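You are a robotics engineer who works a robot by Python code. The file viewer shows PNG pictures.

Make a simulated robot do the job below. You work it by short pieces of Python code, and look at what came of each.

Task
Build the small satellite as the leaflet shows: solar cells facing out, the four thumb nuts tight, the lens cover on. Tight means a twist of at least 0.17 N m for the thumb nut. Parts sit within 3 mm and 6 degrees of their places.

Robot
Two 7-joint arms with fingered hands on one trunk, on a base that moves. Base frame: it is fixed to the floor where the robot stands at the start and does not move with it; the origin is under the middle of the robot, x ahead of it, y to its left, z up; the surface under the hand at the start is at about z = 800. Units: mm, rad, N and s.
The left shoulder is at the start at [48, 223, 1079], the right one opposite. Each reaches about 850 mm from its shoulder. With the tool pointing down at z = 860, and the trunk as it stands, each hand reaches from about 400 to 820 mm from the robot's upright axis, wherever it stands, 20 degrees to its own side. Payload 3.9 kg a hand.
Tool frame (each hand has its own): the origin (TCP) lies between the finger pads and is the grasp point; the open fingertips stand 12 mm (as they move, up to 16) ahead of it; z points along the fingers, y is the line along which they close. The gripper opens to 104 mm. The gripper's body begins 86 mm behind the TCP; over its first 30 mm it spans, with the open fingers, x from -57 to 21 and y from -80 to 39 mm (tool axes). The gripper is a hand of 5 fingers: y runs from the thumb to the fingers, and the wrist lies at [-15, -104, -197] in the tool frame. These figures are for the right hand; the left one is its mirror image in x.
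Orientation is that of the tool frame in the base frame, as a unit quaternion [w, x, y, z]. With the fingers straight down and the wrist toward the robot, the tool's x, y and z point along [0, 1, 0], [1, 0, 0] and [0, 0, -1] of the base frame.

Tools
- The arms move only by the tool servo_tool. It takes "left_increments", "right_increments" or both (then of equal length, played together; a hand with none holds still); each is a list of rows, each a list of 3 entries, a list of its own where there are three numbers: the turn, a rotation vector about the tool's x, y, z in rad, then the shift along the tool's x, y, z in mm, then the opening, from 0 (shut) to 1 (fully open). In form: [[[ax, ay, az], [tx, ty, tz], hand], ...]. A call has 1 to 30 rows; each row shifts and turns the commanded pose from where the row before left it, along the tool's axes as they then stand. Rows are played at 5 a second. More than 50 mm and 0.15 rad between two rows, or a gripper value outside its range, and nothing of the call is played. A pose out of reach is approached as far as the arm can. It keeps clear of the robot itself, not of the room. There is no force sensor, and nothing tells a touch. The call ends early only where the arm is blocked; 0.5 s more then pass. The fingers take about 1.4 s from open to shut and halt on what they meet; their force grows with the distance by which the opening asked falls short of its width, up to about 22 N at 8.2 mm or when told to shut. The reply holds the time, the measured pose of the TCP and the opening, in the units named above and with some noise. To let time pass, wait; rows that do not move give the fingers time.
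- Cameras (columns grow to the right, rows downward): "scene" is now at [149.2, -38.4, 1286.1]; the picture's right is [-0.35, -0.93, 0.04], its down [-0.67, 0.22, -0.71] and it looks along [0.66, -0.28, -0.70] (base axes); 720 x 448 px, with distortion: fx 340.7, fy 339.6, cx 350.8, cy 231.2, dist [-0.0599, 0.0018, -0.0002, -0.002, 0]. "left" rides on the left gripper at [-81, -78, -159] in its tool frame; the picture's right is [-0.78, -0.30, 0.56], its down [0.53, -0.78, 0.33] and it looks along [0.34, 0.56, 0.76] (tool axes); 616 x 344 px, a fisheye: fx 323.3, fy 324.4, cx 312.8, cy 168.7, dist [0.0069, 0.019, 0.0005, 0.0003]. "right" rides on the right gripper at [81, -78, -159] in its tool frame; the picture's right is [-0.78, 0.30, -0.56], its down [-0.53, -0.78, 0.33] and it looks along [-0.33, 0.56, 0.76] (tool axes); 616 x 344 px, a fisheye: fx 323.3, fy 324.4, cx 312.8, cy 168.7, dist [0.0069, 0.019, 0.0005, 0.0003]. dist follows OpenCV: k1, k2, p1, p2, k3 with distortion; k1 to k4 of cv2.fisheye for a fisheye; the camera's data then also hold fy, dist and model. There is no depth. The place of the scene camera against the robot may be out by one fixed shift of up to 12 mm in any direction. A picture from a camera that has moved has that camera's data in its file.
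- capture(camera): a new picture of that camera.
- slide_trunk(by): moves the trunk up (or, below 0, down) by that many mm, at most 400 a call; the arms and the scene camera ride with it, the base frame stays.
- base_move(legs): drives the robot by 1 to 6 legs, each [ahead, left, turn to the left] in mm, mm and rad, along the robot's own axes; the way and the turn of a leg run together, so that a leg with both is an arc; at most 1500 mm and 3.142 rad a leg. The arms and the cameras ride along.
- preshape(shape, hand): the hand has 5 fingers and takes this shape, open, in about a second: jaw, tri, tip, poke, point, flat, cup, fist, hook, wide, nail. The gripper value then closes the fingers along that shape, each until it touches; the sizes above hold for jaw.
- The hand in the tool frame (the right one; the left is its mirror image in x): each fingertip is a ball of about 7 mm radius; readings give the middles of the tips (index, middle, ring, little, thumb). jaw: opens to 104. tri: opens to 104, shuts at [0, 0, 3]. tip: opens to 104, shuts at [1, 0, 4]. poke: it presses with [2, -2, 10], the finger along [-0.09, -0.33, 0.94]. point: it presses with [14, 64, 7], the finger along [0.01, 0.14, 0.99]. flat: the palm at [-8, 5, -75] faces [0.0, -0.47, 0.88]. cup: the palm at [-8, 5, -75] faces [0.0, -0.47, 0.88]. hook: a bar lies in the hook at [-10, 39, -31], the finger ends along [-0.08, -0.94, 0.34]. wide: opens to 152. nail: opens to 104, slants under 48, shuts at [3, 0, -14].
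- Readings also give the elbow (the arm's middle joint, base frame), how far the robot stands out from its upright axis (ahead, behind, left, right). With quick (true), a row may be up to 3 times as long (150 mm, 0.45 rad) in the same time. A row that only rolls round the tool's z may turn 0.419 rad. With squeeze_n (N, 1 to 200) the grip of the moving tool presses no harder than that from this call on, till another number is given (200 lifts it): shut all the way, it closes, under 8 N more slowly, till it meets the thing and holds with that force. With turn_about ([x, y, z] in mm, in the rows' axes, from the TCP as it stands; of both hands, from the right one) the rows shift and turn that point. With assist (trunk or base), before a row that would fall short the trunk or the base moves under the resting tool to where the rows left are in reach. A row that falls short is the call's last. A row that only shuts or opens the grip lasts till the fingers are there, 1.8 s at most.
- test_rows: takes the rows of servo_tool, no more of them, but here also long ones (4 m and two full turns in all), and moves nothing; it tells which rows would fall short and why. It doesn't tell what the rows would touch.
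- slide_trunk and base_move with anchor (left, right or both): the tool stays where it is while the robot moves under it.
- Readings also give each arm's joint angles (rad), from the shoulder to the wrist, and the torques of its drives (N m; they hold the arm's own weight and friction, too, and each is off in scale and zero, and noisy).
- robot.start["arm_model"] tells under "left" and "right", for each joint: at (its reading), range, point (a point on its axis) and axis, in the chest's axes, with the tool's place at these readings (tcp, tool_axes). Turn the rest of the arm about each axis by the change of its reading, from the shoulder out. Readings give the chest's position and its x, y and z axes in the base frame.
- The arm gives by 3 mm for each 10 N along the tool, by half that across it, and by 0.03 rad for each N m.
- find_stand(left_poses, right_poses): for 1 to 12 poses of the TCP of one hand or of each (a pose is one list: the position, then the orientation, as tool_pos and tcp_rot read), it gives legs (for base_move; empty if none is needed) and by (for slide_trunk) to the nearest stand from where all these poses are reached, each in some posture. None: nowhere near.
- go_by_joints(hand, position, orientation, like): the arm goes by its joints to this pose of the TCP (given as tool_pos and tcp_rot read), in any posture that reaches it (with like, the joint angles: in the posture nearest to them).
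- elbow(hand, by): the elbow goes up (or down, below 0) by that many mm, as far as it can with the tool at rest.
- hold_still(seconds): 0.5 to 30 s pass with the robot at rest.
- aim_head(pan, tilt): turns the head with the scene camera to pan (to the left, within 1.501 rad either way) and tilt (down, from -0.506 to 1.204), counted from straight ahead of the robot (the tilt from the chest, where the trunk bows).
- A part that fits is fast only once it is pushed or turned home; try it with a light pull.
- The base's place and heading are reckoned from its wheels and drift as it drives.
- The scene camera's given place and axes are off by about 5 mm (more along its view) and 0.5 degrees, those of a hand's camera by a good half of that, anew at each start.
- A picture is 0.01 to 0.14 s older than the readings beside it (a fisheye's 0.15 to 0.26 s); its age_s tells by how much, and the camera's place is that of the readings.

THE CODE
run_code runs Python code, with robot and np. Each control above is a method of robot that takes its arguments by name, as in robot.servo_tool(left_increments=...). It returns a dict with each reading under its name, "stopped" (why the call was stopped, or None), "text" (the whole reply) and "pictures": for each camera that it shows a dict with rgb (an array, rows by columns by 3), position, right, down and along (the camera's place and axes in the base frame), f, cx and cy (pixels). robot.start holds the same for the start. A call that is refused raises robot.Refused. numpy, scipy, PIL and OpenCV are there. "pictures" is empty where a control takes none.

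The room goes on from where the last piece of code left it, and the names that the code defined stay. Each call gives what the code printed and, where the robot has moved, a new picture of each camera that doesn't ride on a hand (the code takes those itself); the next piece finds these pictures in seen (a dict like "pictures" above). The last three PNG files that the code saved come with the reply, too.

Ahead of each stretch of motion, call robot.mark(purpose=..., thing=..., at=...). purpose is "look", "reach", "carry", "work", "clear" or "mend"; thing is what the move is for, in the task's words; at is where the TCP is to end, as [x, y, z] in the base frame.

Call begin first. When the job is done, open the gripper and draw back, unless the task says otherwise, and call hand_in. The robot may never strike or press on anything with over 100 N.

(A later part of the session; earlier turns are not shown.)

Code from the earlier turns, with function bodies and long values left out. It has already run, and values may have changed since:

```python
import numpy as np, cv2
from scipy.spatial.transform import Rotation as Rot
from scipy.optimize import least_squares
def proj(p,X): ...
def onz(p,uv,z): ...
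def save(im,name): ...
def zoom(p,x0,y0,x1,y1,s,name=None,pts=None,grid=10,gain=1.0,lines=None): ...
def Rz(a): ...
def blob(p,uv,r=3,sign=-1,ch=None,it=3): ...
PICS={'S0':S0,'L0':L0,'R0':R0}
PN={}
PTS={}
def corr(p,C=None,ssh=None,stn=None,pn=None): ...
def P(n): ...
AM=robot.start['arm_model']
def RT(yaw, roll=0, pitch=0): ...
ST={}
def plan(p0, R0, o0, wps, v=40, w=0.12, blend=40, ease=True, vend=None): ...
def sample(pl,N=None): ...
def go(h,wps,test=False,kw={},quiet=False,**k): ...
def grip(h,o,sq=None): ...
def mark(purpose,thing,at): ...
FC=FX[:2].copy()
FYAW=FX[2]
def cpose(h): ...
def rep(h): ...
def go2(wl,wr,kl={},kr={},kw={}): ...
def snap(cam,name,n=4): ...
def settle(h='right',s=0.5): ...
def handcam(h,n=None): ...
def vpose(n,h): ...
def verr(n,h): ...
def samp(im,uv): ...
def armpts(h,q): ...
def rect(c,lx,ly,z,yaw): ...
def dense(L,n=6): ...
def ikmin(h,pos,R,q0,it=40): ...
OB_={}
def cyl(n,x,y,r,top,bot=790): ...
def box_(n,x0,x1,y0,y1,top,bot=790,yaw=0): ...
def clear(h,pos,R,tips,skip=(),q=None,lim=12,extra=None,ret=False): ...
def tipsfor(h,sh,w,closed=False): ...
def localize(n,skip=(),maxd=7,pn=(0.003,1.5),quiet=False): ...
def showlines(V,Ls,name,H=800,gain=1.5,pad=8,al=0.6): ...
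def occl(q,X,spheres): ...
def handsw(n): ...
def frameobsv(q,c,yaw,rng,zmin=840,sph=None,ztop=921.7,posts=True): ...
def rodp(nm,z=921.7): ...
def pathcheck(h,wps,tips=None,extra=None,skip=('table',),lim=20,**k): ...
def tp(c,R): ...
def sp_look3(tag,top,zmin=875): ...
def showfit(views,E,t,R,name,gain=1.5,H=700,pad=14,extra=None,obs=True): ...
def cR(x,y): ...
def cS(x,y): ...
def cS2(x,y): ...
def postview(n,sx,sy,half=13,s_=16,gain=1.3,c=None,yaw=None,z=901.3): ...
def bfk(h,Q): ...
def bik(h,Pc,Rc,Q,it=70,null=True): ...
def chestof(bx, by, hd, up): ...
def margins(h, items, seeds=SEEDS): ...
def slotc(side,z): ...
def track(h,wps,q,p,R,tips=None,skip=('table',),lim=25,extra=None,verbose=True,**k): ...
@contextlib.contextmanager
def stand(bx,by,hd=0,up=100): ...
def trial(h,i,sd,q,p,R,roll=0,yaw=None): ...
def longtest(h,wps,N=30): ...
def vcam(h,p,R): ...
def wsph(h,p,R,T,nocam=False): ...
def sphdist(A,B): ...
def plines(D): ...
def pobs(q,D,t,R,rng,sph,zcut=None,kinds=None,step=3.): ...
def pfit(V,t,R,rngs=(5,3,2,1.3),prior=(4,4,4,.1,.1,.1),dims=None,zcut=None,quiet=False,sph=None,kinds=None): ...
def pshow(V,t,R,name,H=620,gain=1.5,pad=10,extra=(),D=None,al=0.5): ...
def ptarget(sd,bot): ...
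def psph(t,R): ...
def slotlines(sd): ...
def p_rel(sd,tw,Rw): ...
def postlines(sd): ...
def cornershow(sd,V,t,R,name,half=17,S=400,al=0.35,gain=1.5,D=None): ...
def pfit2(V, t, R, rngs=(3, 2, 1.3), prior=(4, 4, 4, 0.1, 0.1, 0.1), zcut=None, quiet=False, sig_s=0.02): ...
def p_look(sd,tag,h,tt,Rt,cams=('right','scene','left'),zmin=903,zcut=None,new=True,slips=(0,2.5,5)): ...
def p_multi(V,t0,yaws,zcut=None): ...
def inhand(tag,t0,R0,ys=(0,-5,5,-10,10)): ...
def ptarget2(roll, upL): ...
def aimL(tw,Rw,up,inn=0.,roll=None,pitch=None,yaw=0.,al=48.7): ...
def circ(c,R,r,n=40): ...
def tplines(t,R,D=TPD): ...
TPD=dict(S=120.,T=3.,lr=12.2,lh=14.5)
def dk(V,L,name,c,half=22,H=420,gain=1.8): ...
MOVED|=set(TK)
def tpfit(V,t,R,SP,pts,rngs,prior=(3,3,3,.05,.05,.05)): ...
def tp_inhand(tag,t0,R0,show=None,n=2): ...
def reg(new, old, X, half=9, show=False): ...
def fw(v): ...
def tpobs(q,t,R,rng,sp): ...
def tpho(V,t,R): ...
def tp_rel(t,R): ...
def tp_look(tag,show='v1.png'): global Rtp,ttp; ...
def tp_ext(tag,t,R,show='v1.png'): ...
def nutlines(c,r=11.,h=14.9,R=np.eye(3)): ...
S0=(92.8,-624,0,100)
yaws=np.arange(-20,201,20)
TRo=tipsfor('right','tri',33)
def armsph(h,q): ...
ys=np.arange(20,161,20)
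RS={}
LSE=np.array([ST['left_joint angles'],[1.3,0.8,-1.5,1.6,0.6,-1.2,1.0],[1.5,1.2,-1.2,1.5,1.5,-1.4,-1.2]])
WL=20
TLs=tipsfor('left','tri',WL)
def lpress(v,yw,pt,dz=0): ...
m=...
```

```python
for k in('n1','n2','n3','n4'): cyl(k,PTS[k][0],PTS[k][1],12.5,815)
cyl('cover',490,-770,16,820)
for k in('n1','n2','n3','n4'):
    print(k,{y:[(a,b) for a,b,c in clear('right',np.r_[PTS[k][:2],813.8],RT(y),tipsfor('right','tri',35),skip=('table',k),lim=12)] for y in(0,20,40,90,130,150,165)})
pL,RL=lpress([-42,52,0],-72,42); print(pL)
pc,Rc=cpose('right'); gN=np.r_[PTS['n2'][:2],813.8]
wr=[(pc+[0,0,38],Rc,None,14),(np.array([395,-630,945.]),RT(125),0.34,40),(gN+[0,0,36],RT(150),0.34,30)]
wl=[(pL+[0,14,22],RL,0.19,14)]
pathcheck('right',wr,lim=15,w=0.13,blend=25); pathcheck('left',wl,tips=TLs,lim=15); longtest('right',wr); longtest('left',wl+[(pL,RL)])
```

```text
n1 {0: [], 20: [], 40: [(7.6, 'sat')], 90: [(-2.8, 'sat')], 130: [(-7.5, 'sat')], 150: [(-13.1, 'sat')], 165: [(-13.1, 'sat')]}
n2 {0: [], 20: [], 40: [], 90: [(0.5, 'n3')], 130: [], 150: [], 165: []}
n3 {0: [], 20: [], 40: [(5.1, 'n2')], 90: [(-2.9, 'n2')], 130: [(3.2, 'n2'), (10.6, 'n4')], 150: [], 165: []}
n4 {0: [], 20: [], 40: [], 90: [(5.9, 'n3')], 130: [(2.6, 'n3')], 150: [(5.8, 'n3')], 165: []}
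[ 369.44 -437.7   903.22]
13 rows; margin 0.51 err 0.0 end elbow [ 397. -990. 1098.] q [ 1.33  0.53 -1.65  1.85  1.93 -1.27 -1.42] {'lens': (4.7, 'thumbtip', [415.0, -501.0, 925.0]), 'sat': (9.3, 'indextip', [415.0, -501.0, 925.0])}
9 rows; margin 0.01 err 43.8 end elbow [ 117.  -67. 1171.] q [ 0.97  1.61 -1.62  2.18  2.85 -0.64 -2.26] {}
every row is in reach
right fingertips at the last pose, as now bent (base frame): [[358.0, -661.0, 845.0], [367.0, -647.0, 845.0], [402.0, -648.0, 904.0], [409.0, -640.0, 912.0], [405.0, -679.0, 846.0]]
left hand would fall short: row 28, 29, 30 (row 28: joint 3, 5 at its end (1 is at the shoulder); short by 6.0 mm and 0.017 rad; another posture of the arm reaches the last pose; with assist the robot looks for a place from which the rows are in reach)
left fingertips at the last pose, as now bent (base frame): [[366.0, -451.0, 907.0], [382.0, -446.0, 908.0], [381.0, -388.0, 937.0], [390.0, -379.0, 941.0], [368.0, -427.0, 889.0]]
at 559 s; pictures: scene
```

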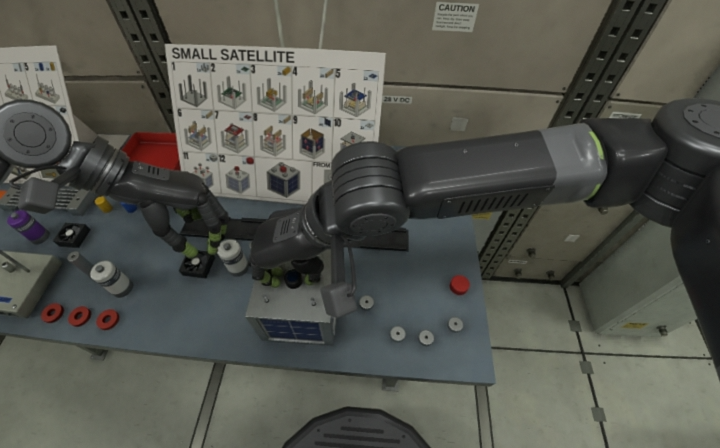

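```python
def endq(h,wps,q=None,start=None,**k):
    p,R=start or cpose(h); q=np.array(ST[h+'_joint angles']) if q is None else q; rg=np.array(AM[h]['range']); mm=9; ee=0
    for a,t,o in sample(plan(p,R,0.2,wps,**k)):
        p=p+R@np.array(t); R=R@Rot.from_rotvec(a).as_matrix(); q,e,el=ikmin(h,p,R,q,it=15); mm=min(mm,np.minimum(q-rg[:,0],rg[:,1]-q).min()); ee=max(ee,e)
    return q,mm,ee
for sp,v,nms,yws in (('Ln',[-42,52,0],('FL','FR','NR'),(-70,-80,-90)),('A',[0,52,0],('NR','FR'),(-80,-90,-100))):
  for yw in yws:
    for pt in (22,30,36):
        p,R=lpress(v,yw,pt); q,mm,ee=endq('left',[(p,R,0.19,14)]); Ls=np.vstack([wsph('left',p,R,TLs)[::2],armsph('left',q)])
        print(sp,yw,pt,'m %.2f e %.1f'%(mm,ee),q,{nm:np.round([sphdist(Ls,r) for r in RS[nm]]).astype(int).tolist() for nm in nms})
```

```text
Ln -70 22 m 0.14 e 0.0 [ 0.88  1.58 -1.37  2.37  2.17 -0.37 -1.15] {'FL': [23, 33, 33, 21, 9, 1, 0, 1], 'FR': [73, 83, 70, 58, 49, 47, 43, 47], 'NR': [50, 37, 27, 23, 21, 19, 23, 19]}
Ln -70 30 m 0.09 e 0.0 [ 0.85  1.59 -1.45  2.31  2.77 -0.37 -1.82] {'FL': [28, 38, 38, 25, 13, 7, 4, 6], 'FR': [81, 86, 74, 62, 54, 52, 48, 52], 'NR': [54, 42, 33, 28, 26, 24, 28, 25]}
Ln -70 36 m 0.01 e 23.6 [ 0.85  1.58 -1.51  2.25  2.85 -0.45 -2.19] {'FL': [30, 40, 41, 28, 16, 11, 8, 9], 'FR': [86, 88, 76, 64, 56, 55, 51, 54], 'NR': [56, 44, 35, 31, 29, 27, 33, 29]}
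Ln -80 22 m 0.24 e 0.0 [ 0.88  1.51 -1.3   2.27  2.29 -0.58 -1.32] {'FL': [22, 33, 24, 14, 3, -5, -6, -6], 'FR': [75, 77, 65, 56, 48, 46, 42, 45], 'NR': [49, 36, 25, 23, 19, 21, 21, 20]}
Ln -80 30 m 0.22 e 0.0 [ 0.8   1.52 -1.32  2.2   2.64 -0.59 -1.71] {'FL': [26, 37, 30, 18, 6, -1, -3, 0], 'FR': [83, 83, 70, 61, 52, 50, 46, 50], 'NR': [52, 40, 31, 28, 24, 26, 27, 26]}
Ln -80 36 m 0.01 e 2.0 [ 0.74  1.51 -1.32  2.15  2.85 -0.64 -1.97] {'FL': [29, 39, 34, 20, 8, 3, 0, 4], 'FR': [85, 87, 74, 63, 55, 53, 49, 53], 'NR': [54, 42, 33, 31, 28, 29, 31, 30]}
Ln -90 22 m 0.34 e 0.0 [ 0.89  1.43 -1.25  2.17  2.32 -0.79 -1.39] {'FL': [21, 26, 16, 6, -2, -10, -9, -13], 'FR': [76, 71, 58, 48, 45, 42, 41, 43], 'NR': [48, 34, 24, 21, 17, 22, 19, 18]}
Ln -90 30 m 0.30 e 0.0 [ 0.81  1.43 -1.25  2.1   2.56 -0.8  -1.67] {'FL': [25, 32, 21, 10, 0, -8, -9, -7], 'FR': [81, 75, 63, 54, 51, 47, 45, 49], 'NR': [51, 39, 29, 27, 23, 27, 25, 24]}
Ln -90 36 m 0.14 e 0.0 [ 0.76  1.42 -1.25  2.04  2.72 -0.84 -1.85] {'FL': [28, 37, 25, 13, 1, -4, -8, -3], 'FR': [83, 79, 66, 57, 54, 51, 48, 52], 'NR': [53, 41, 32, 30, 26, 30, 29, 28]}
A -80 22 m 0.37 e 0.0 [ 0.89  1.4  -1.23  2.14  2.26 -0.66 -1.25] {'NR': [42, 31, 26, 23, 25, 26, 22, 30], 'FR': [63, 50, 37, 28, 26, 22, 28, 23]}
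A -80 30 m 0.30 e 0.0 [ 0.79  1.41 -1.21  2.08  2.56 -0.65 -1.59] {'NR': [45, 35, 31, 28, 29, 32, 28, 34], 'FR': [66, 54, 42, 33, 32, 27, 33, 29]}
A -80 36 m 0.09 e 0.0 [ 0.72  1.4  -1.2   2.03  2.77 -0.69 -1.82] {'NR': [47, 38, 34, 31, 32, 35, 32, 37], 'FR': [68, 55, 44, 36, 35, 31, 36, 33]}
A -90 22 m 0.45 e 0.0 [ 0.91  1.32 -1.19  2.03  2.3  -0.87 -1.35] {'NR': [40, 32, 28, 25, 26, 27, 24, 30], 'FR': [62, 49, 36, 27, 25, 21, 26, 22]}
A -90 30 m 0.35 e 0.0 [ 0.82  1.32 -1.18  1.97  2.52 -0.88 -1.59] {'NR': [45, 37, 32, 29, 30, 33, 29, 35], 'FR': [65, 53, 41, 32, 30, 26, 31, 27]}
A -90 36 m 0.20 e 0.0 [ 0.76  1.31 -1.17  1.91  2.66 -0.91 -1.75] {'NR': [47, 39, 35, 32, 33, 37, 34, 39], 'FR': [67, 54, 43, 35, 33, 29, 34, 31]}
A -100 22 m 0.47 e 0.0 [ 0.94  1.22 -1.17  1.93  2.31 -1.07 -1.43] {'NR': [39, 31, 29, 26, 27, 26, 25, 32], 'FR': [55, 43, 34, 26, 24, 20, 24, 21]}
A -100 30 m 0.39 e 0.0 [ 0.87  1.22 -1.16  1.85  2.47 -1.09 -1.6 ] {'NR': [44, 36, 34, 31, 32, 32, 31, 37], 'FR': [60, 48, 40, 31, 29, 25, 29, 26]}
A -100 36 m 0.27 e 0.0 [ 0.81  1.2  -1.15  1.79  2.59 -1.13 -1.71] {'NR': [46, 39, 37, 34, 35, 36, 35, 41], 'FR': [64, 52, 42, 33, 32, 27, 32, 29]}
at 559 s; pictures: none, as the robot has not moved
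```

```python
pL,RL=lpress([0,52,0],-89,30)
wl=[(pL+[0,8,14],RL,0.19,10)]
pathcheck('left',wl,tips=TLs,lim=15)
mark('reach','first thumb nut (right hand); top plate, to steady the box (left hand)',gN)
go2(wl,wr,kl=dict(w=0.08),kr=dict(w=0.13,blend=25)); settle('right',0.5)
for c in('right','left','scene'): snap(c,c[0]+'_n0')
localize('r_n0'); localize('s_n0'); verr('r_n0','right')
save(np.vstack([zoom(P('r_n0'),0,0,616,344,2,gain=1.4),zoom(P('l_n0'),0,0,616,344,2,gain=1.2)]),'v1.png')
save(zoom(P('s_n0'),220,215,420,365,6,gain=1.5,lines=[proj(P('s_n0'),l) for l in tplines(np.r_[FC,904.7],Rz(FYAW),TPD)]),'v2.png')
```

```text
9 rows; margin 0.32 err 0.0 end elbow [ 181.  -79. 1121.] q [ 0.85  1.36 -1.18  1.99  2.54 -0.88 -1.58] {'sat': (13.9, 'indextip', [416.0, -427.0, 921.0])}
left t 562.2 pos [ 416.09 -428.74  918.4 ] ypr [-89.02   0.09 -30.27] w 17.9 meas-cmd [ 0.24 -1.82 -2.18] [-0.27 -0.1  -0.02] stopped None q [0.812, 1.349, -1.162, 1.969, 2.55, -0.881, -1.611]
right t 562.2 pos [ 382.11 -669.14  850.4 ] ypr [150.1   -0.08   0.31] w 35.1 meas-cmd [-0.44 -1.57  0.6 ] [-0.08 -0.31  0.1 ] stopped None q [1.332, 0.525, -1.669, 1.84, 1.918, -1.26, -1.421]
right t 562.7 pos [ 382.11 -669.04  850.5 ] ypr [150.    -0.14   0.21] w 35.1 meas-cmd [-0.44 -1.47  0.7 ] [ 0.02 -0.26  0.  ] stopped None q [1.332, 0.525, -1.669, 1.84, 1.918, -1.26, -1.421]
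r_n0 loc 3 med 0.11 [ 0.43  0.78 -3.52 -2.24  1.51 -0.99] bad set()
s_n0 loc 4 med 0.28 [ 1.11  2.03  7.98 -2.79 -1.44 10.16] bad set()
vision [ 380.75 -667.74  849.57] [149.84  -0.     0.12] vis-cmd [-1.8  -0.17 -0.23] [-0.06 -0.1  -0.16]
at 563 s; pictures: scene, v1.png, v2.png
```

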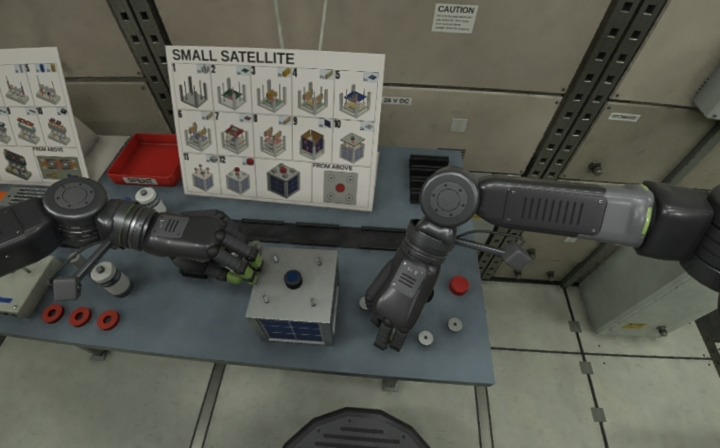

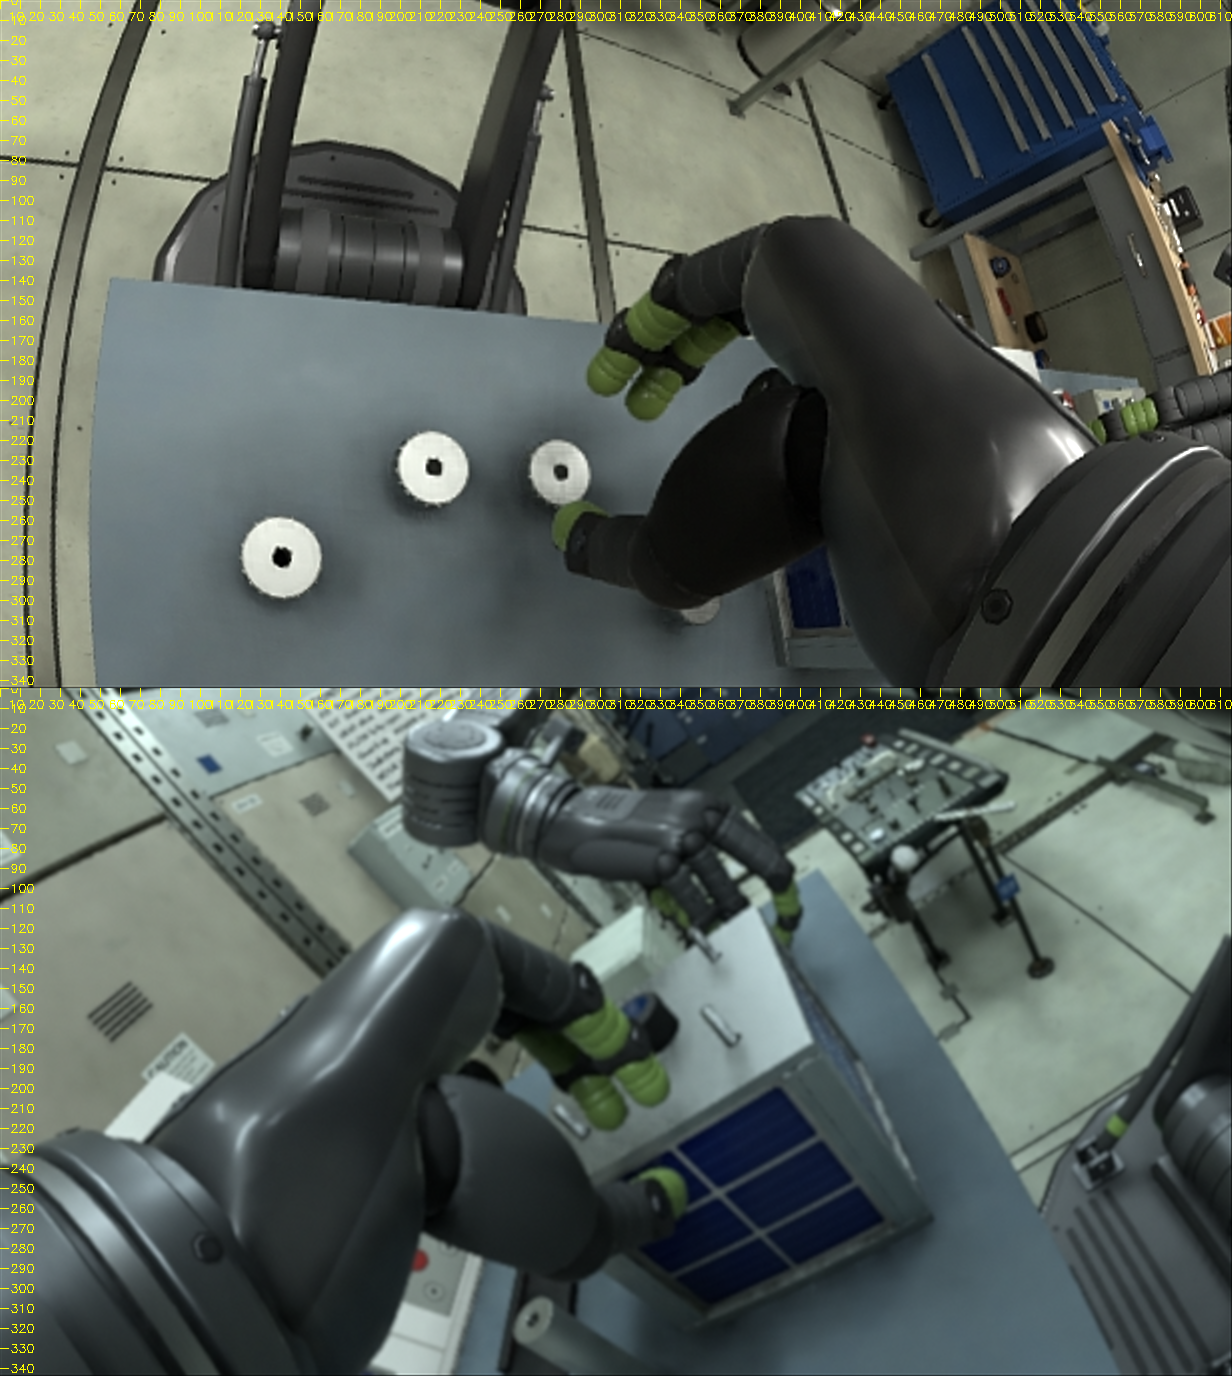

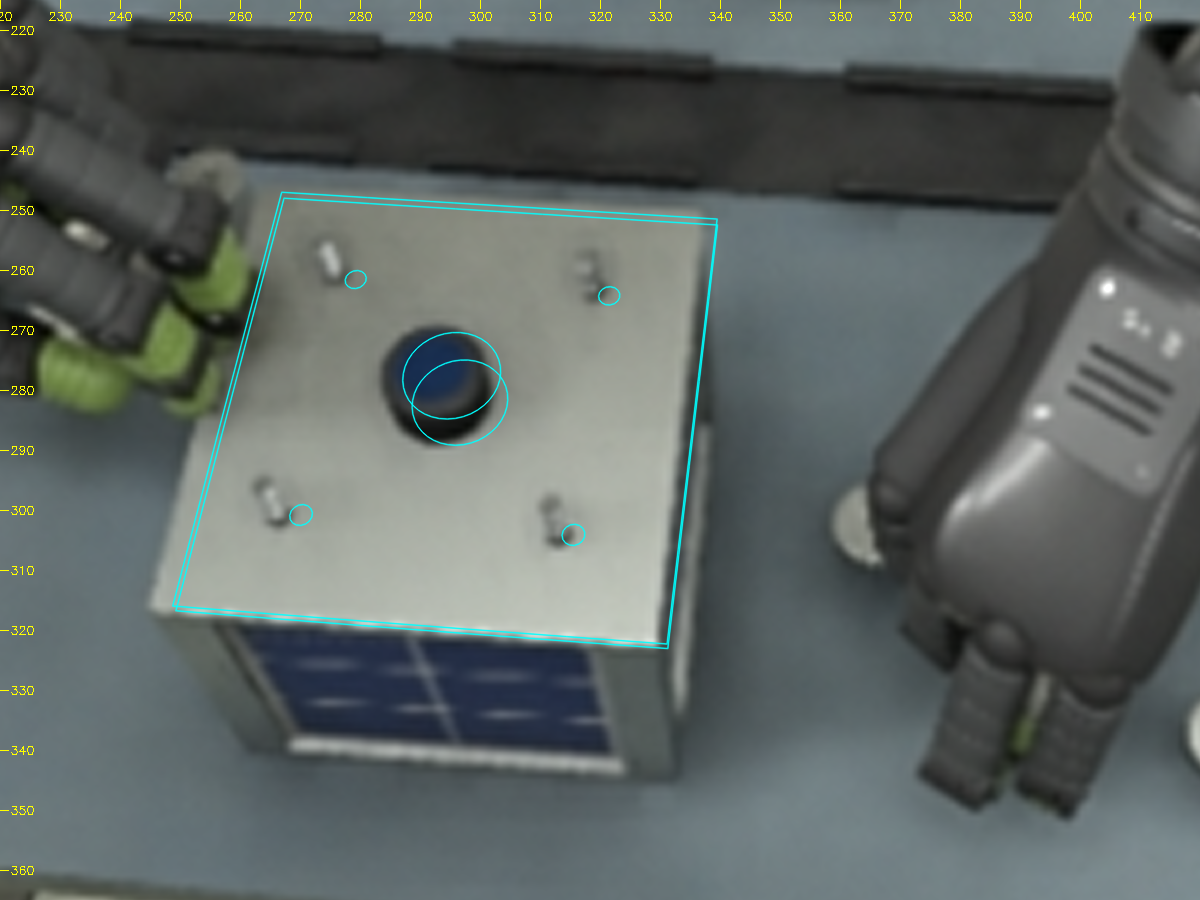

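```python
q0=P('s_t0')
XS_=[onz(q0,np.array(u,float),z) for u,z in [((205,182),830),((238,182),830),((283,182),830),((340,188),830),((312,145),870),((352,148),870),((200,138),870),((270,100),930),((352,100),930),((428,178),825),((459,286),815),((490,380),800),((395,238),805),((150,172),830),((58,314),805),((108,319),805),((388,385),780)]]
reg('s_n0','s_t0',XS_,7,True)
ZP=904.7; PO=np.zeros(3)  # plate top; plate offset (x,y,yaw) against the rods
NUTS={}  # rod name -> z of the nut's top
def platepose(c=None,yaw=None):
    c=FC if c is None else c; yaw=FYAW if yaw is None else yaw
    return np.r_[c[:2],ZP]+Rz(yaw)@[PO[0],PO[1],0],Rz(yaw+PO[2])
def satsph():
    S=[np.r_[FC,912,13]]+[np.r_[rodp(k,z-5),13] for k,z in NUTS.items()]; return np.array(S)
def satobs(q,c,yaw,rng,sp):
    t,R=platepose(c,yaw); Rf=Rz(yaw); o=np.r_[c[:2],0]; S=np.vstack([sp,satsph()])
    O=[(Rf.T@(R@m+t-o),u,n,0.8) for m,u,n in tpobs(q,t,R,rng,S)]
    for m,u,n,w in frameobsv(q,c,yaw,rng,906.5,sp,922.7):
        if abs(m[2]-901.3)<0.01: continue
        if m[2]>905:
            k=('F' if m[0]>0 else 'N')+('L' if m[1]>0 else 'R')
            if k in NUTS or occl(q,(Rf@m+o)[None],satsph())[0]: continue
            O.append((m,u,n,1.3))
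        else: O.append((m,u,n,0.6))
    return O
def satlines(c=None,yaw=None):
    c=FC if c is None else c; yaw=FYAW if yaw is None else yaw; t,R=platepose(c,yaw); Rf=Rz(yaw); o=np.r_[c[:2],0]
    L=[dense(np.array([[60,60,0],[60,-60,0],[-60,-60,0],[-60,60,0],[60,60,0.]]))@R.T+t,circ(t+[0,0,14.5],R,12.2),dense(rect(o,119.2,119.2,800,yaw))]
    for sx in(-1,1):
        for sy in(-1,1):
            p=o+Rf@[34*sx,34*sy,0]; L+=[np.linspace(p+[0,0,ZP],p+[0,0,922.7],4),circ(p+[0,0,922.7],Rf,2.3,12)]; p=o+Rf@[59.6*sx,59.6*sy,0]; L.append(np.linspace(p+[0,0,800],p+[0,0,ZP],8))
    return L
def satcam(n,rngs=(7,4,2.5,1.5),pn=(0.004,2.),extra=None,init=None,quiet=False):
    # a hand camera's place against the box
    x=np.zeros(6) if init is None else np.array(init,float); sp=handsw(n) if extra is None else np.vstack([handsw(n),extra])
    for rng in rngs:
        M,U,N,w=[np.array(z) for z in zip(*satobs(corr(PICS[n],pn=x),FC,FYAW,rng,sp))]; X=M@Rz(FYAW).T+np.r_[FC,0]
        s=least_squares(lambda x:np.r_[((proj(corr(PICS[n],pn=x),X)-U)*N).sum(1)*w/0.45,x[:3]/pn[0],x[3:]/pn[1]],x,loss='soft_l1' if rng>3 else 'cauchy',f_scale=1.3,x_scale=[1e-3]*3+[1]*3); x=s.x
    PN[n]=x
    if not quiet: print(n,'n',len(M),'good',int((np.abs(s.fun)<1).sum()),'pn',x*[1e3,1e3,1e3,1,1,1])
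def satscene(n,rngs=(3,2,1.3),extra=None):
    global FC,FYAW
    reg(n,'s_t0',XS_,7); q=P(n); x=np.r_[FC,FYAW]; x0=x.copy(); sp=handsw(n) if extra is None else np.vstack([handsw(n),extra])
    for rng in rngs:
        M,U,N,w=[np.array(z) for z in zip(*satobs(q,x[:2],x[2],rng,sp))]
        s=least_squares(lambda x:np.r_[((proj(q,M@Rz(x[2]).T+[x[0],x[1],0])-U)*N).sum(1)*w/0.3,(x-x0)/[3,3,2]],x,loss='cauchy',f_scale=1.3); x=s.x
    print('box',x,'moved',x-x0,'n',len(M),'good',int((np.abs(s.fun)<1).sum())); FC=x[:2].copy(); FYAW=float(x[2])
satscene('s_n0'); satcam('l_n0'); verr('l_n0','left')
showlines([P('l_n0'),P('s_n0')],satlines(),'v1.png',H=800,al=0.35,gain=1.3)
```

```text
s_n0 patches 13 shift [0.21 0.46] res 0.05 [[0.3, 0.5], [0.2, 0.5], [0.1, 0.5], [0.2, 0.6], [0.1, 0.6], [0.5, 0.6], [0.3, 0.7], [0.3, 0.7], [0.0, 0.3], [-0.2, 0.2], [0.6, 0.3], [0.5, 0.2], [-0.0, 0.2]]
s_n0 patches 13 shift [0.21 0.46] res 0.05 
box [ 417.47 -503.9     0.83] moved [ 0.56 -0.32 -0.  ] n 201 good 157
l_n0 n 126 good 112 pn [-8.14  8.41 -3.24  4.04 -8.14 -5.75]
vision [ 417.69 -438.44  911.85] [-89.13  -0.42 -30.73] vis-cmd [  1.83 -11.53  -8.73] [-0.74  0.41 -0.12]
at 563 s; pictures: v1.png
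```

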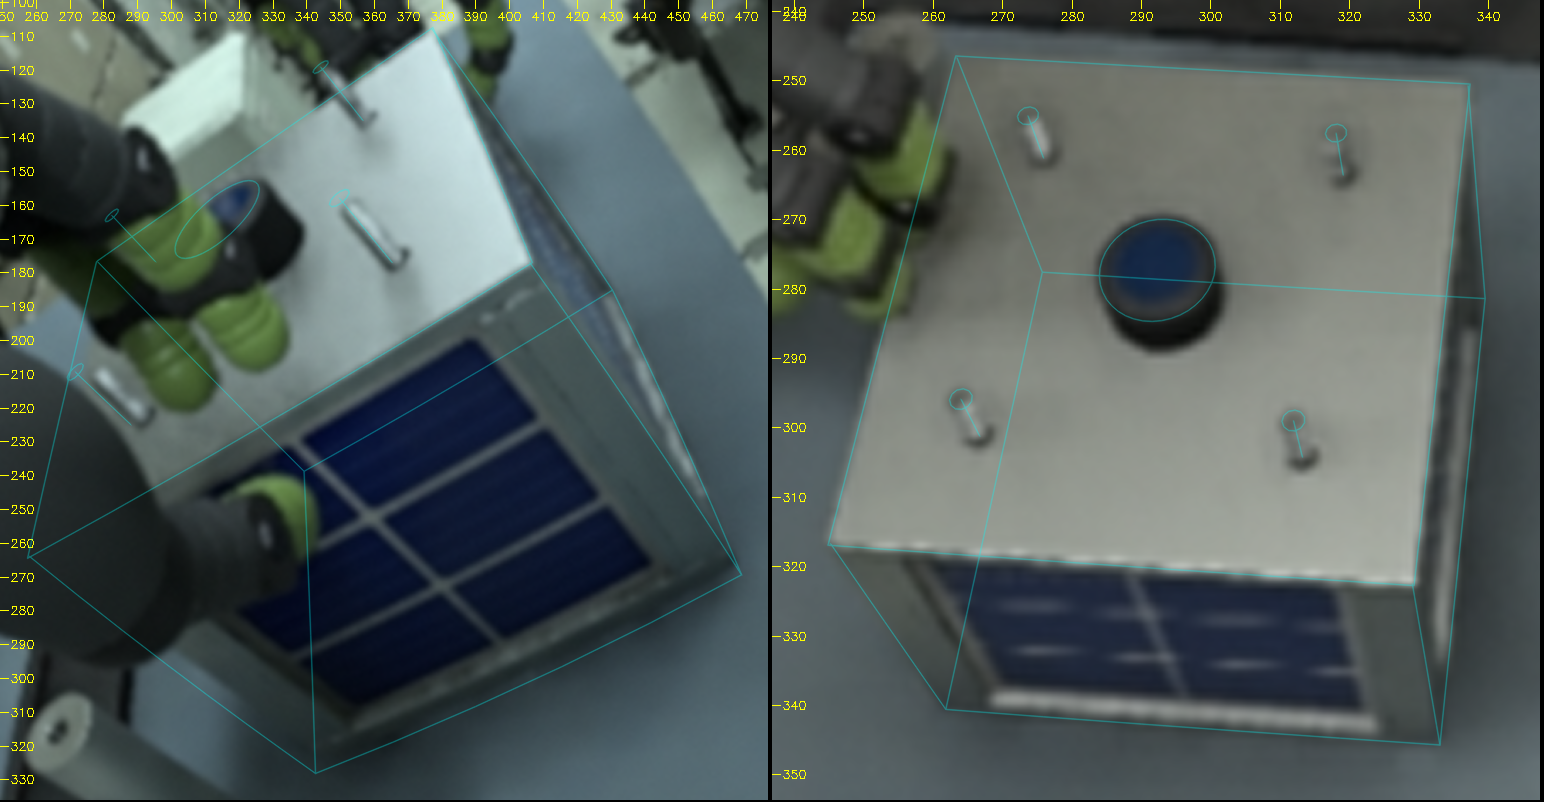

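```python
def pnp(n,X,U,pn=(0.005,3.),sig=0.6):
    X=np.array(X,float); U=np.array(U,float)
    s=least_squares(lambda x:np.r_[((proj(corr(PICS[n],pn=x),X)-U)/sig).ravel(),x[:3]/pn[0],x[3:]/pn[1]],np.zeros(6),loss='soft_l1',x_scale=[1e-3]*3+[1]*3); PN[n]=s.x
    print(n,s.x*[1e3,1e3,1e3,1,1,1],np.round(proj(P(n),X)-U,1).tolist()); return s.x
save(np.hstack([zoom(P('l_n0'),335,95,420,190,9,gain=1.1,grid=5),zoom(P('l_n0'),250,190,360,340,5.7,gain=1.8)]),'v2.png')
x=pnp('l_n0',[fw([-60,60,ZP]),fw([-60,-60,ZP]),fw([-34,34,ZP]),fw([-34,-34,ZP]),fw([34,34,ZP]),PTS['tube2'],fw([-59.6,59.6,800]),fw([59.6,59.6,800])],[(406.5,178),(377,109),(366,176),(357,134),(291,222),(266,315),(466,268),(343,321)]); verr('l_n0','left')
showlines([P('l_n0')],satlines(),'v1.png',H=900,al=0.35,gain=1.3)
```

```text
l_n0 [ 3.39  8.46  1.52  1.82 -2.62  0.82] [[-0.5, -0.7], [0.3, -1.0], [0.1, 0.7], [0.3, 1.1], [0.3, 0.9], [-2.2, -0.5], [-0.3, -2.5], [0.9, 1.6]]
vision [ 416.16 -431.39  916.69] [-88.85  -0.41 -30.07] vis-cmd [ 0.3  -4.48 -3.88] [-0.08  0.41  0.15]
at 563 s; pictures: v2.png, v1.png
```

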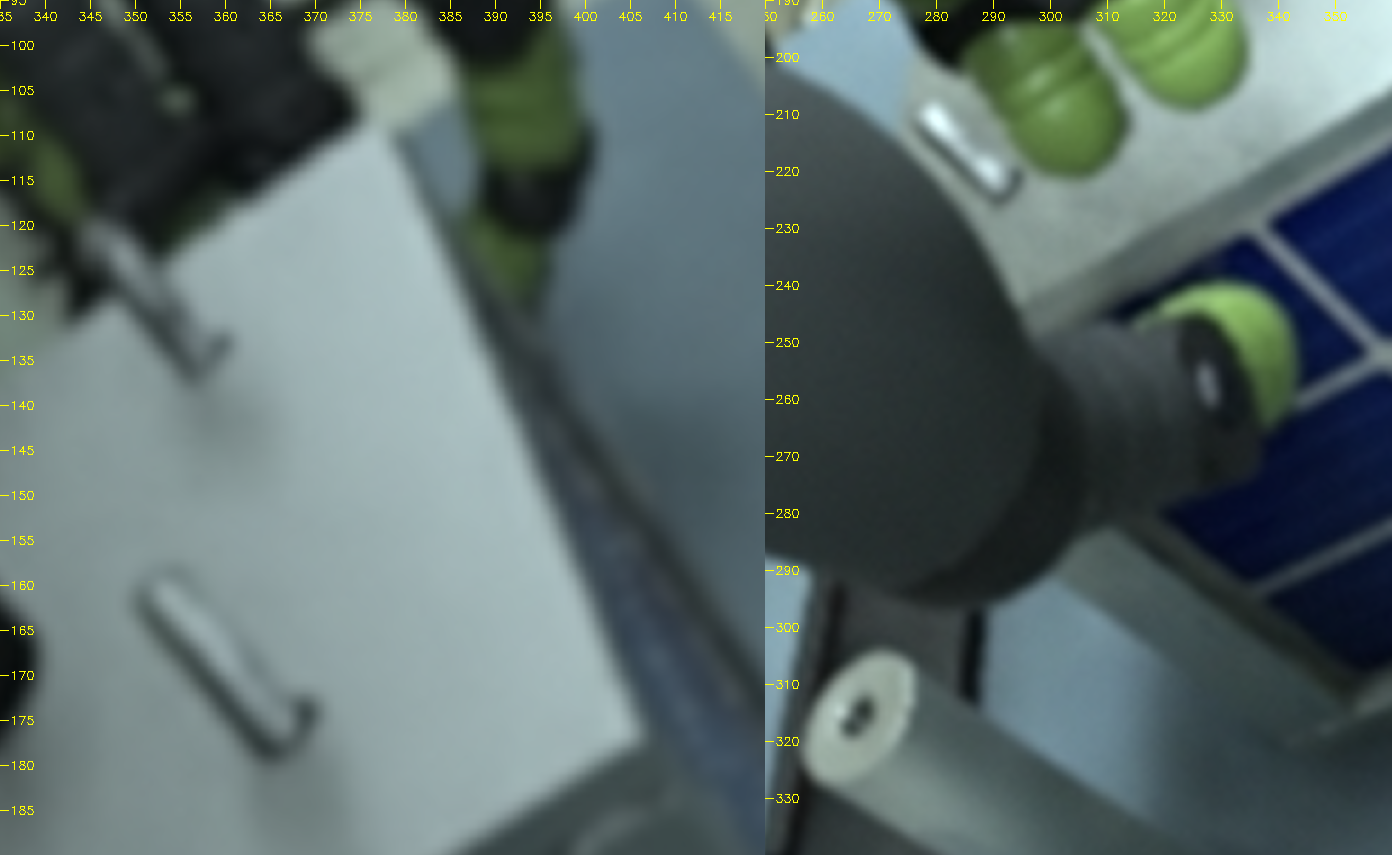

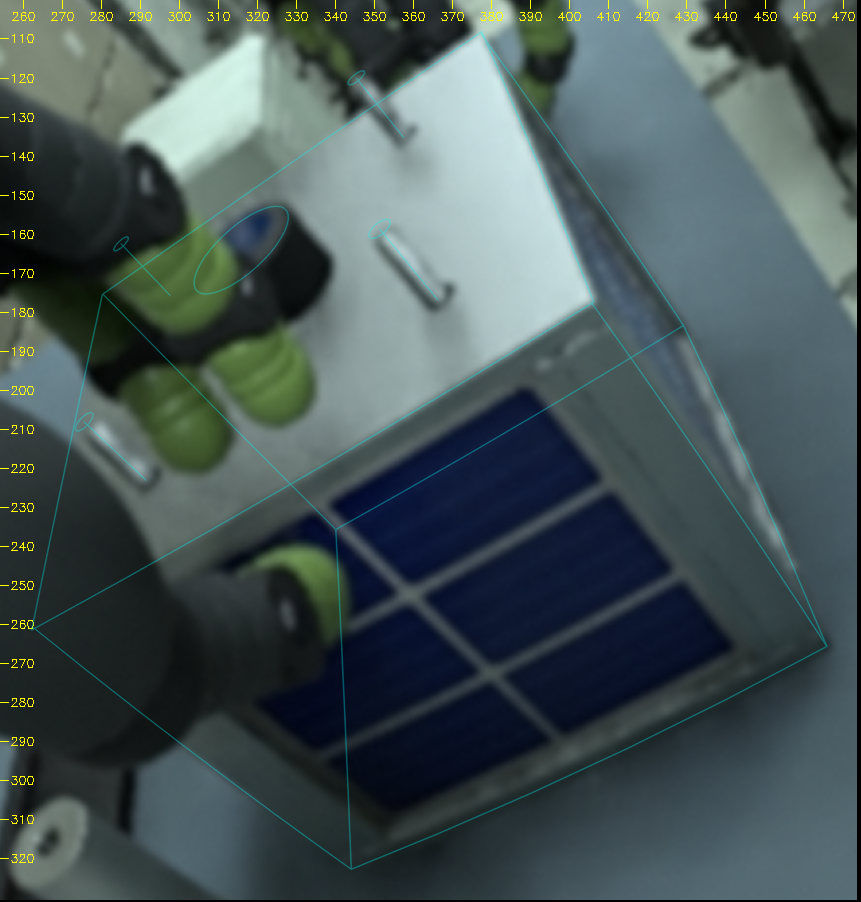

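```python
ft=np.array(ST['left_fingertips']); print(ft)
cL=fw([0,52,0])+[0,0,ZP+7]; pLc=cL-RL@ft[:2].mean(0)-[0.3,-4.5,-3.9]; print(pLc)
eR=np.array([-1.5,-0.5,0.3]); gN=np.r_[PTS['n2'][:2],814.0]
go2([(pLc+[0,0,4],RL,None,4),(pLc+[0,0,-3.5],RL,None,2.5)],[(gN-eR,RT(150),None,8)],kl=dict(blend=3)); settle('right',0.5); rep('left'); print(ST['left_fingertips'])
for c in('right','left','scene'): snap(c,c[0]+'_n1')
localize('r_n1'); verr('r_n1','right'); pv,Rv=vpose('r_n1','right'); print('nut top in tool',Rv.T@(PTS['n2']-pv),ST['right_fingertips'])
satscene('s_n1'); satcam('l_n1',rngs=(2.5,1.5),init=PN['l_n0'],pn=(0.006,2.5)); verr('l_n1','left')
save(zoom(P('r_n1'),230,150,390,300,5,gain=1.3,lines=[proj(P('r_n1'),l) for l in nutlines(PTS['n2'],11.7,10)]),'v2.png')
showlines([P('l_n1'),P('s_n1')],satlines(),'v1.png',H=700,al=0.3,gain=1.3)
```

```text
[[ -9.1  18.    3.8]
 [  7.9  16.9   3.3]
 [ 24.5  -6.8 -54.7]
 [ 36.5  -8.6 -60.8]
 [  0.5 -18.3   3.5]]
[ 416.72 -430.51  909.95]
left t 564.6 pos [ 418.09 -432.24  908.4 ] ypr [-88.85   0.28 -30.74] w 19.4 meas-cmd [ 1.37 -1.73  1.95] [-0.74 -0.29  0.15] stopped None q [0.791, 1.328, -1.166, 1.95, 2.548, -0.871, -1.637]
right t 564.6 pos [ 384.21 -670.44  814.5 ] ypr [150.    -0.14   0.21] w 35.1 meas-cmd [ 0.16 -3.37  0.8 ] [ 0.02 -0.26  0.  ] stopped None q [1.265, 0.51, -1.691, 1.778, 1.869, -1.232, -1.473]
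right t 565.1 pos [ 383.91 -670.34  814.7 ] ypr [150.    -0.08   0.31] w 35.1 meas-cmd [-0.14 -3.27  1.  ] [-0.08 -0.31  0.  ] stopped None q [1.265, 0.51, -1.691, 1.778, 1.869, -1.232, -1.473]
left t 565.1 pos [ 417.6  -432.44  908.7 ] ypr [-88.93   0.42 -30.6 ] w 18.7 meas-cmd [ 0.87 -1.93  2.25] [-0.6  -0.43  0.07] stopped None q [0.791, 1.328, -1.164, 1.95, 2.55, -0.871, -1.639]
[[-8.3, 17.0, 3.8], [9.0, 17.9, 4.1], [24.5, -6.8, -54.7], [36.5, -8.6, -60.8], [0.5, -18.3, 3.5]]
r_n1 loc 4 med 0.18 [ 0.81  0.48 -0.21 -1.83  1.46 -0.96] bad set()
vision [ 381.5  -668.92  813.78] [149.94  -0.07   0.17] vis-cmd [-2.55 -1.85  0.08] [-0.02 -0.18 -0.06]
nut top in tool [-1.7  -0.23 -1.09] [[7.9, 23.5, 3.9], [-9.5, 25.1, 3.8], [-25.1, -6.8, -55.3], [-36.0, -8.7, -61.5], [0.3, -25.6, 3.4]]
s_n1 patches 13 shift [0.27 0.42] res 0.04 
box [ 417.35 -503.87    0.93] moved [-0.13  0.03  0.1 ] n 202 good 147
l_n1 n 128 good 106 pn [13.09 14.73 -0.48  3.   -2.3   1.21]
vision [ 417.26 -434.12  907.74] [-89.06  -0.44 -29.93] vis-cmd [ 0.53 -3.61  1.29] [ 0.06  0.44 -0.06]
at 565 s; pictures: scene, v2.png, v1.png
```

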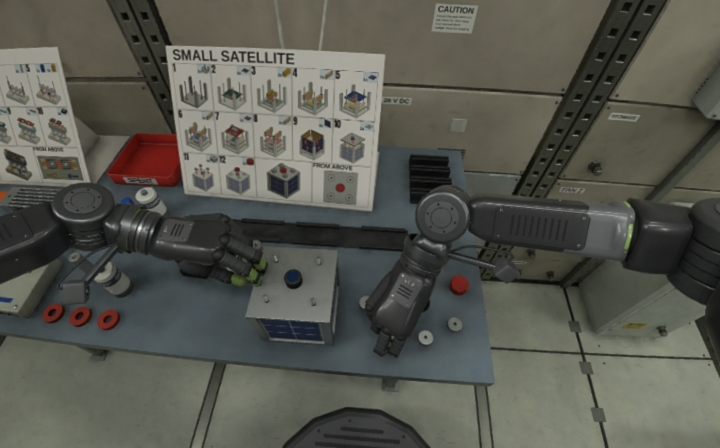

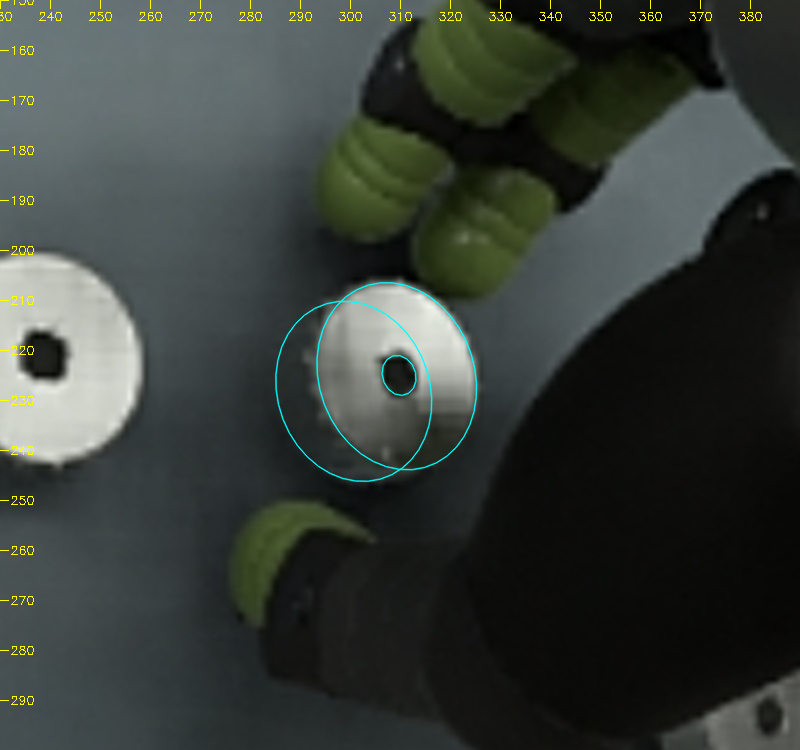

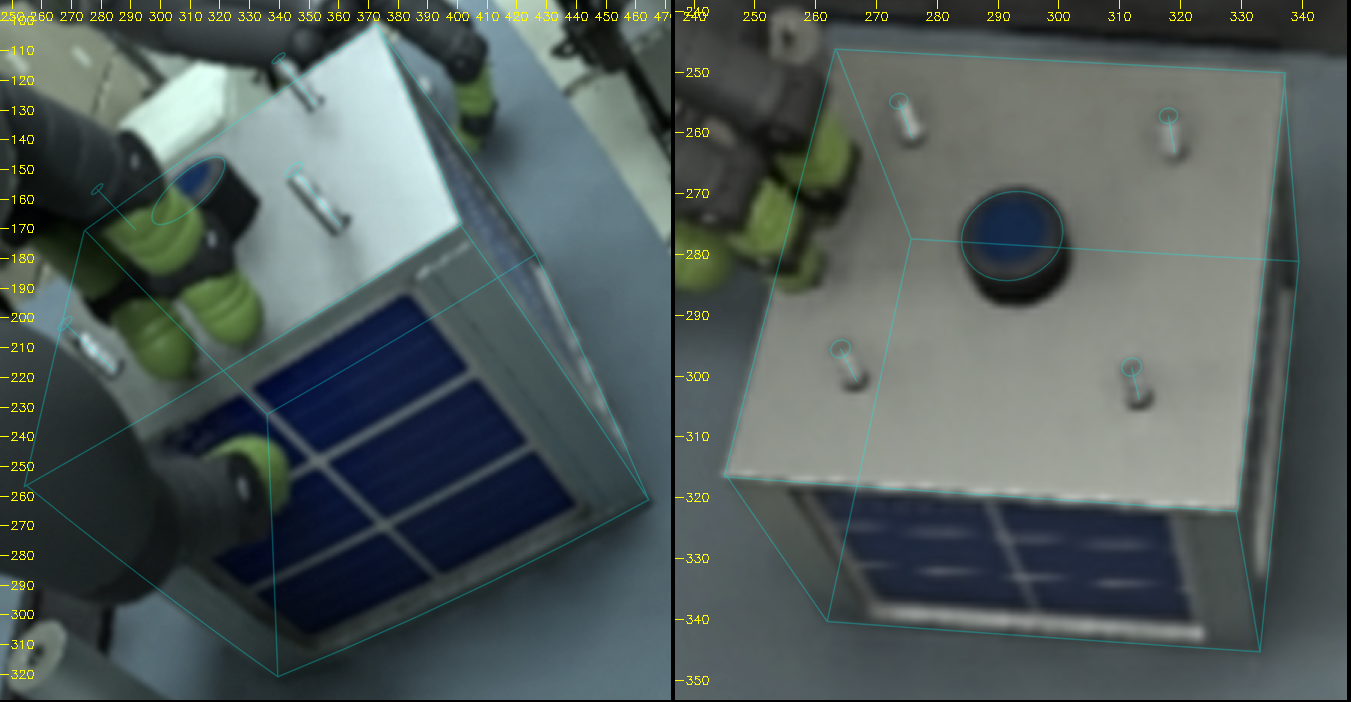

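```python
grip('right',0.1,5); settle('right',0.5); MOVED.add('n2'); OB_.pop('n2')
def nutfit(q,c,R,sp,zsig=0.3,rsig=0.05,tilt=0.002,rngs=(4,2,1.3),r=11.8):
    # c: middle of the nut's top; R[:,2]: its axis (up). Rim (bright inside) and bore.
    c0=np.array(c,float); R0=R; x=np.zeros(6); im=q['rgb'].astype(np.float32); an=np.linspace(0,6.2832,48,endpoint=False); D=np.c_[np.cos(an),np.sin(an),0*an]
    def cur(x): return c0+R0@x[:3],R0@Rot.from_rotvec([x[3],x[4],0]).as_matrix(),r+x[5]
    for rng in rngs:
        c,R,rr=cur(x); hb=blob(q,proj(q,c),3*1.5*q['f']/np.linalg.norm(c-q['position']),-1)
        X=c+rr*D@R.T; uv=proj(q,X); nn=proj(q,X+D@R.T*.3)-uv; tg=np.roll(uv,-1,0)-np.roll(uv,1,0); n2=np.c_[tg[:,1],-tg[:,0]]; n2/=np.linalg.norm(n2,axis=1,keepdims=True); nn=n2*np.sign((n2*nn).sum(1))[:,None]
        k=np.arange(-rng-2,rng+2.01,.25); Cc=samp(im,uv[:,None]+k[None,:,None]*nn[:,None]).mean(2); g=np.zeros(Cc.shape); g[:,2:-2]=Cc[:,:-4]-Cc[:,4:]; O=[]
        ok=~occl(q,X-12*(X-q['position'])/np.linalg.norm(X-q['position'],axis=1,keepdims=True),sp) if sp is not None else np.ones(48,bool)
        for i in np.where(ok)[0]:
            j=np.where(np.abs(k)<=rng,g[i],0).argmax()
            if g[i,j]<6 or g[i,j]<max(g[i,j-1],g[i,j+1]): continue
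            w=np.clip(g[i,j-3:j+4]-.6*g[i,j],0,None); O.append((i,uv[i]+(w*k[j-3:j+4]).sum()/w.sum()*nn[i],nn[i]))
        I,U,N=[np.array(z) for z in zip(*O)]
        def f(x):
            c,R,rr=cur(x); return np.r_[((proj(q,c+rr*D[I]@R.T)-U)*N).sum(1)/0.5,(proj(q,c)-hb)/0.25 if hb is not None else [],x/[4,4,zsig,tilt,tilt,rsig]]
        s=least_squares(f,x,loss='cauchy',f_scale=1.5,x_scale=[1,1,1,.01,.01,.1]); x=s.x
    c,R,rr=cur(x); nutfit.info=(len(I),round(rr,2),None if hb is None else np.round(proj(q,c)-hb,1).tolist()); return c,R
RUP=np.diag([1,-1,-1.])
def nut_inhand(tag,c0,show=None,n=3):
    snap('right',tag,n); q=dict(handcam('right'),rgb=PICS[tag]['rgb'],name='x')
    c,R=nutfit(q,c0,RUP,None,zsig=0.02,rsig=1,tilt=0.05); print(ST['t'],'nut in tool',c,'axis',R[:,2],nutfit.info,ST['right_fingertips'][:2],ST['right_fingertips'][4],ST['right_grip_width'])
    if show: save(zoom(q,230,150,390,300,5,gain=1.3,lines=[proj(q,l) for l in nutlines(c,11.8,10,R)]),show)
    return c,R
c_open=nutfit(dict(handcam('right'),rgb=PICS['r_n1']['rgb']),np.array([-1.7,-0.2,-1.1]),RUP,None,zsig=0.02,rsig=1,tilt=0.05); print(c_open[0],c_open[1][:,2],nutfit.info)
cn,Rn_=nut_inhand('r_n2',np.array([-0.5,0,-1.1]))
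Y0=168; tgt=rodp('NR',922+4.5+14.9+cn[2]); tgt[:2]-=(RT(Y0)@cn)[:2]; eR=np.array([-1.5,-0.5,0.]); print(tgt)
mark('carry','first thumb nut',rodp('NR',925))
pc,Rc=cpose('right'); wps=[(np.array([384,-640,950.]),RT(158),None,30),(tgt-eR+[0,-8,12],RT(Y0),None,26),(tgt-eR,RT(Y0),None,8)]
d=pathcheck('right',wps,lim=15,blend=40)
go('right',wps,blend=40); settle('right',0.5)
cn,Rn_=nut_inhand('r_n3',cn); snap('left','l_n3'); snap('scene','s_n3')
save(np.vstack([zoom(P('r_n3'),100,60,560,344,2.6,gain=1.4),zoom(P('l_n3'),250,40,450,180,5.98,gain=1.2)[:,:1196]]),'v1.png')
```

```text
right t 566.9 pos [ 384.81 -668.64  813.8 ] ypr [150.    -0.18   0.37] w 22.5 meas-cmd [ 0.76 -1.57  0.1 ] [-0.03 -0.41  0.  ] stopped None q [1.278, 0.506, -1.709, 1.773, 1.878, -1.22, -1.48]
[[8.2, 16.5, 2.5], [-8.0, 17.0, 4.8], [-24.5, -6.7, -63.1], [-35.2, -6.1, -69.4], [0.4, -16.0, 2.5]]
right t 567.4 pos [ 384.41 -669.14  813.7 ] ypr [150.    -0.14   0.21] w 22.5 meas-cmd [ 0.36 -2.07  0.  ] [ 0.02 -0.26  0.  ] stopped None q [1.276, 0.506, -1.709, 1.775, 1.878, -1.22, -1.48]
[-1.62 -0.11 -1.1 ] [ 0.01  0.   -1.  ] (41, np.float64(11.58), [-0.0, -0.6])
567.4 nut in tool [-1.53 -0.27 -1.1 ] axis [ 0.02 -0.01 -1.  ] (43, np.float64(11.61), [-0.2, -0.4]) [[8.2, 16.5, 2.5], [-8.0, 17.0, 4.8]] [0.4, -16.0, 2.5] 22.5
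[ 383.32 -539.85  940.3 ]
12 rows; margin 0.47 err 0.0 end elbow [ 439. -842. 1144.] q [ 1.49  0.06 -1.57  1.53  2.1  -1.5  -1.5 ] {'rodNR': (13.1, 'middletip', [385.0, -539.0, 940.0])}
right t 570.3 pos [ 385.7  -540.14  940.7 ] ypr [167.98   0.     0.  ] w 20.3 meas-cmd [ 0.88 -0.79  0.4 ] [-0.    0.   -0.02] stopped None q [1.485, 0.063, -1.573, 1.525, 2.094, -1.492, -1.496]
right t 570.8 pos [ 385.8  -540.24  940.7 ] ypr [167.98   0.     0.  ] w 17.0 meas-cmd [ 0.98 -0.89  0.4 ] [-0.    0.   -0.02] stopped None q [1.485, 0.063, -1.573, 1.525, 2.094, -1.492, -1.496]
570.8 nut in tool [ 0.23 -1.05 -1.1 ] axis [ 0.01 -0.04 -1.  ] (45, np.float64(11.41), [0.1, -1.4]) [[7.9, 15.6, 3.9], [-9.0, 15.8, 3.5]] [0.4, -17.0, 3.2] 17.0
at 571 s; pictures: scene, v1.png
```

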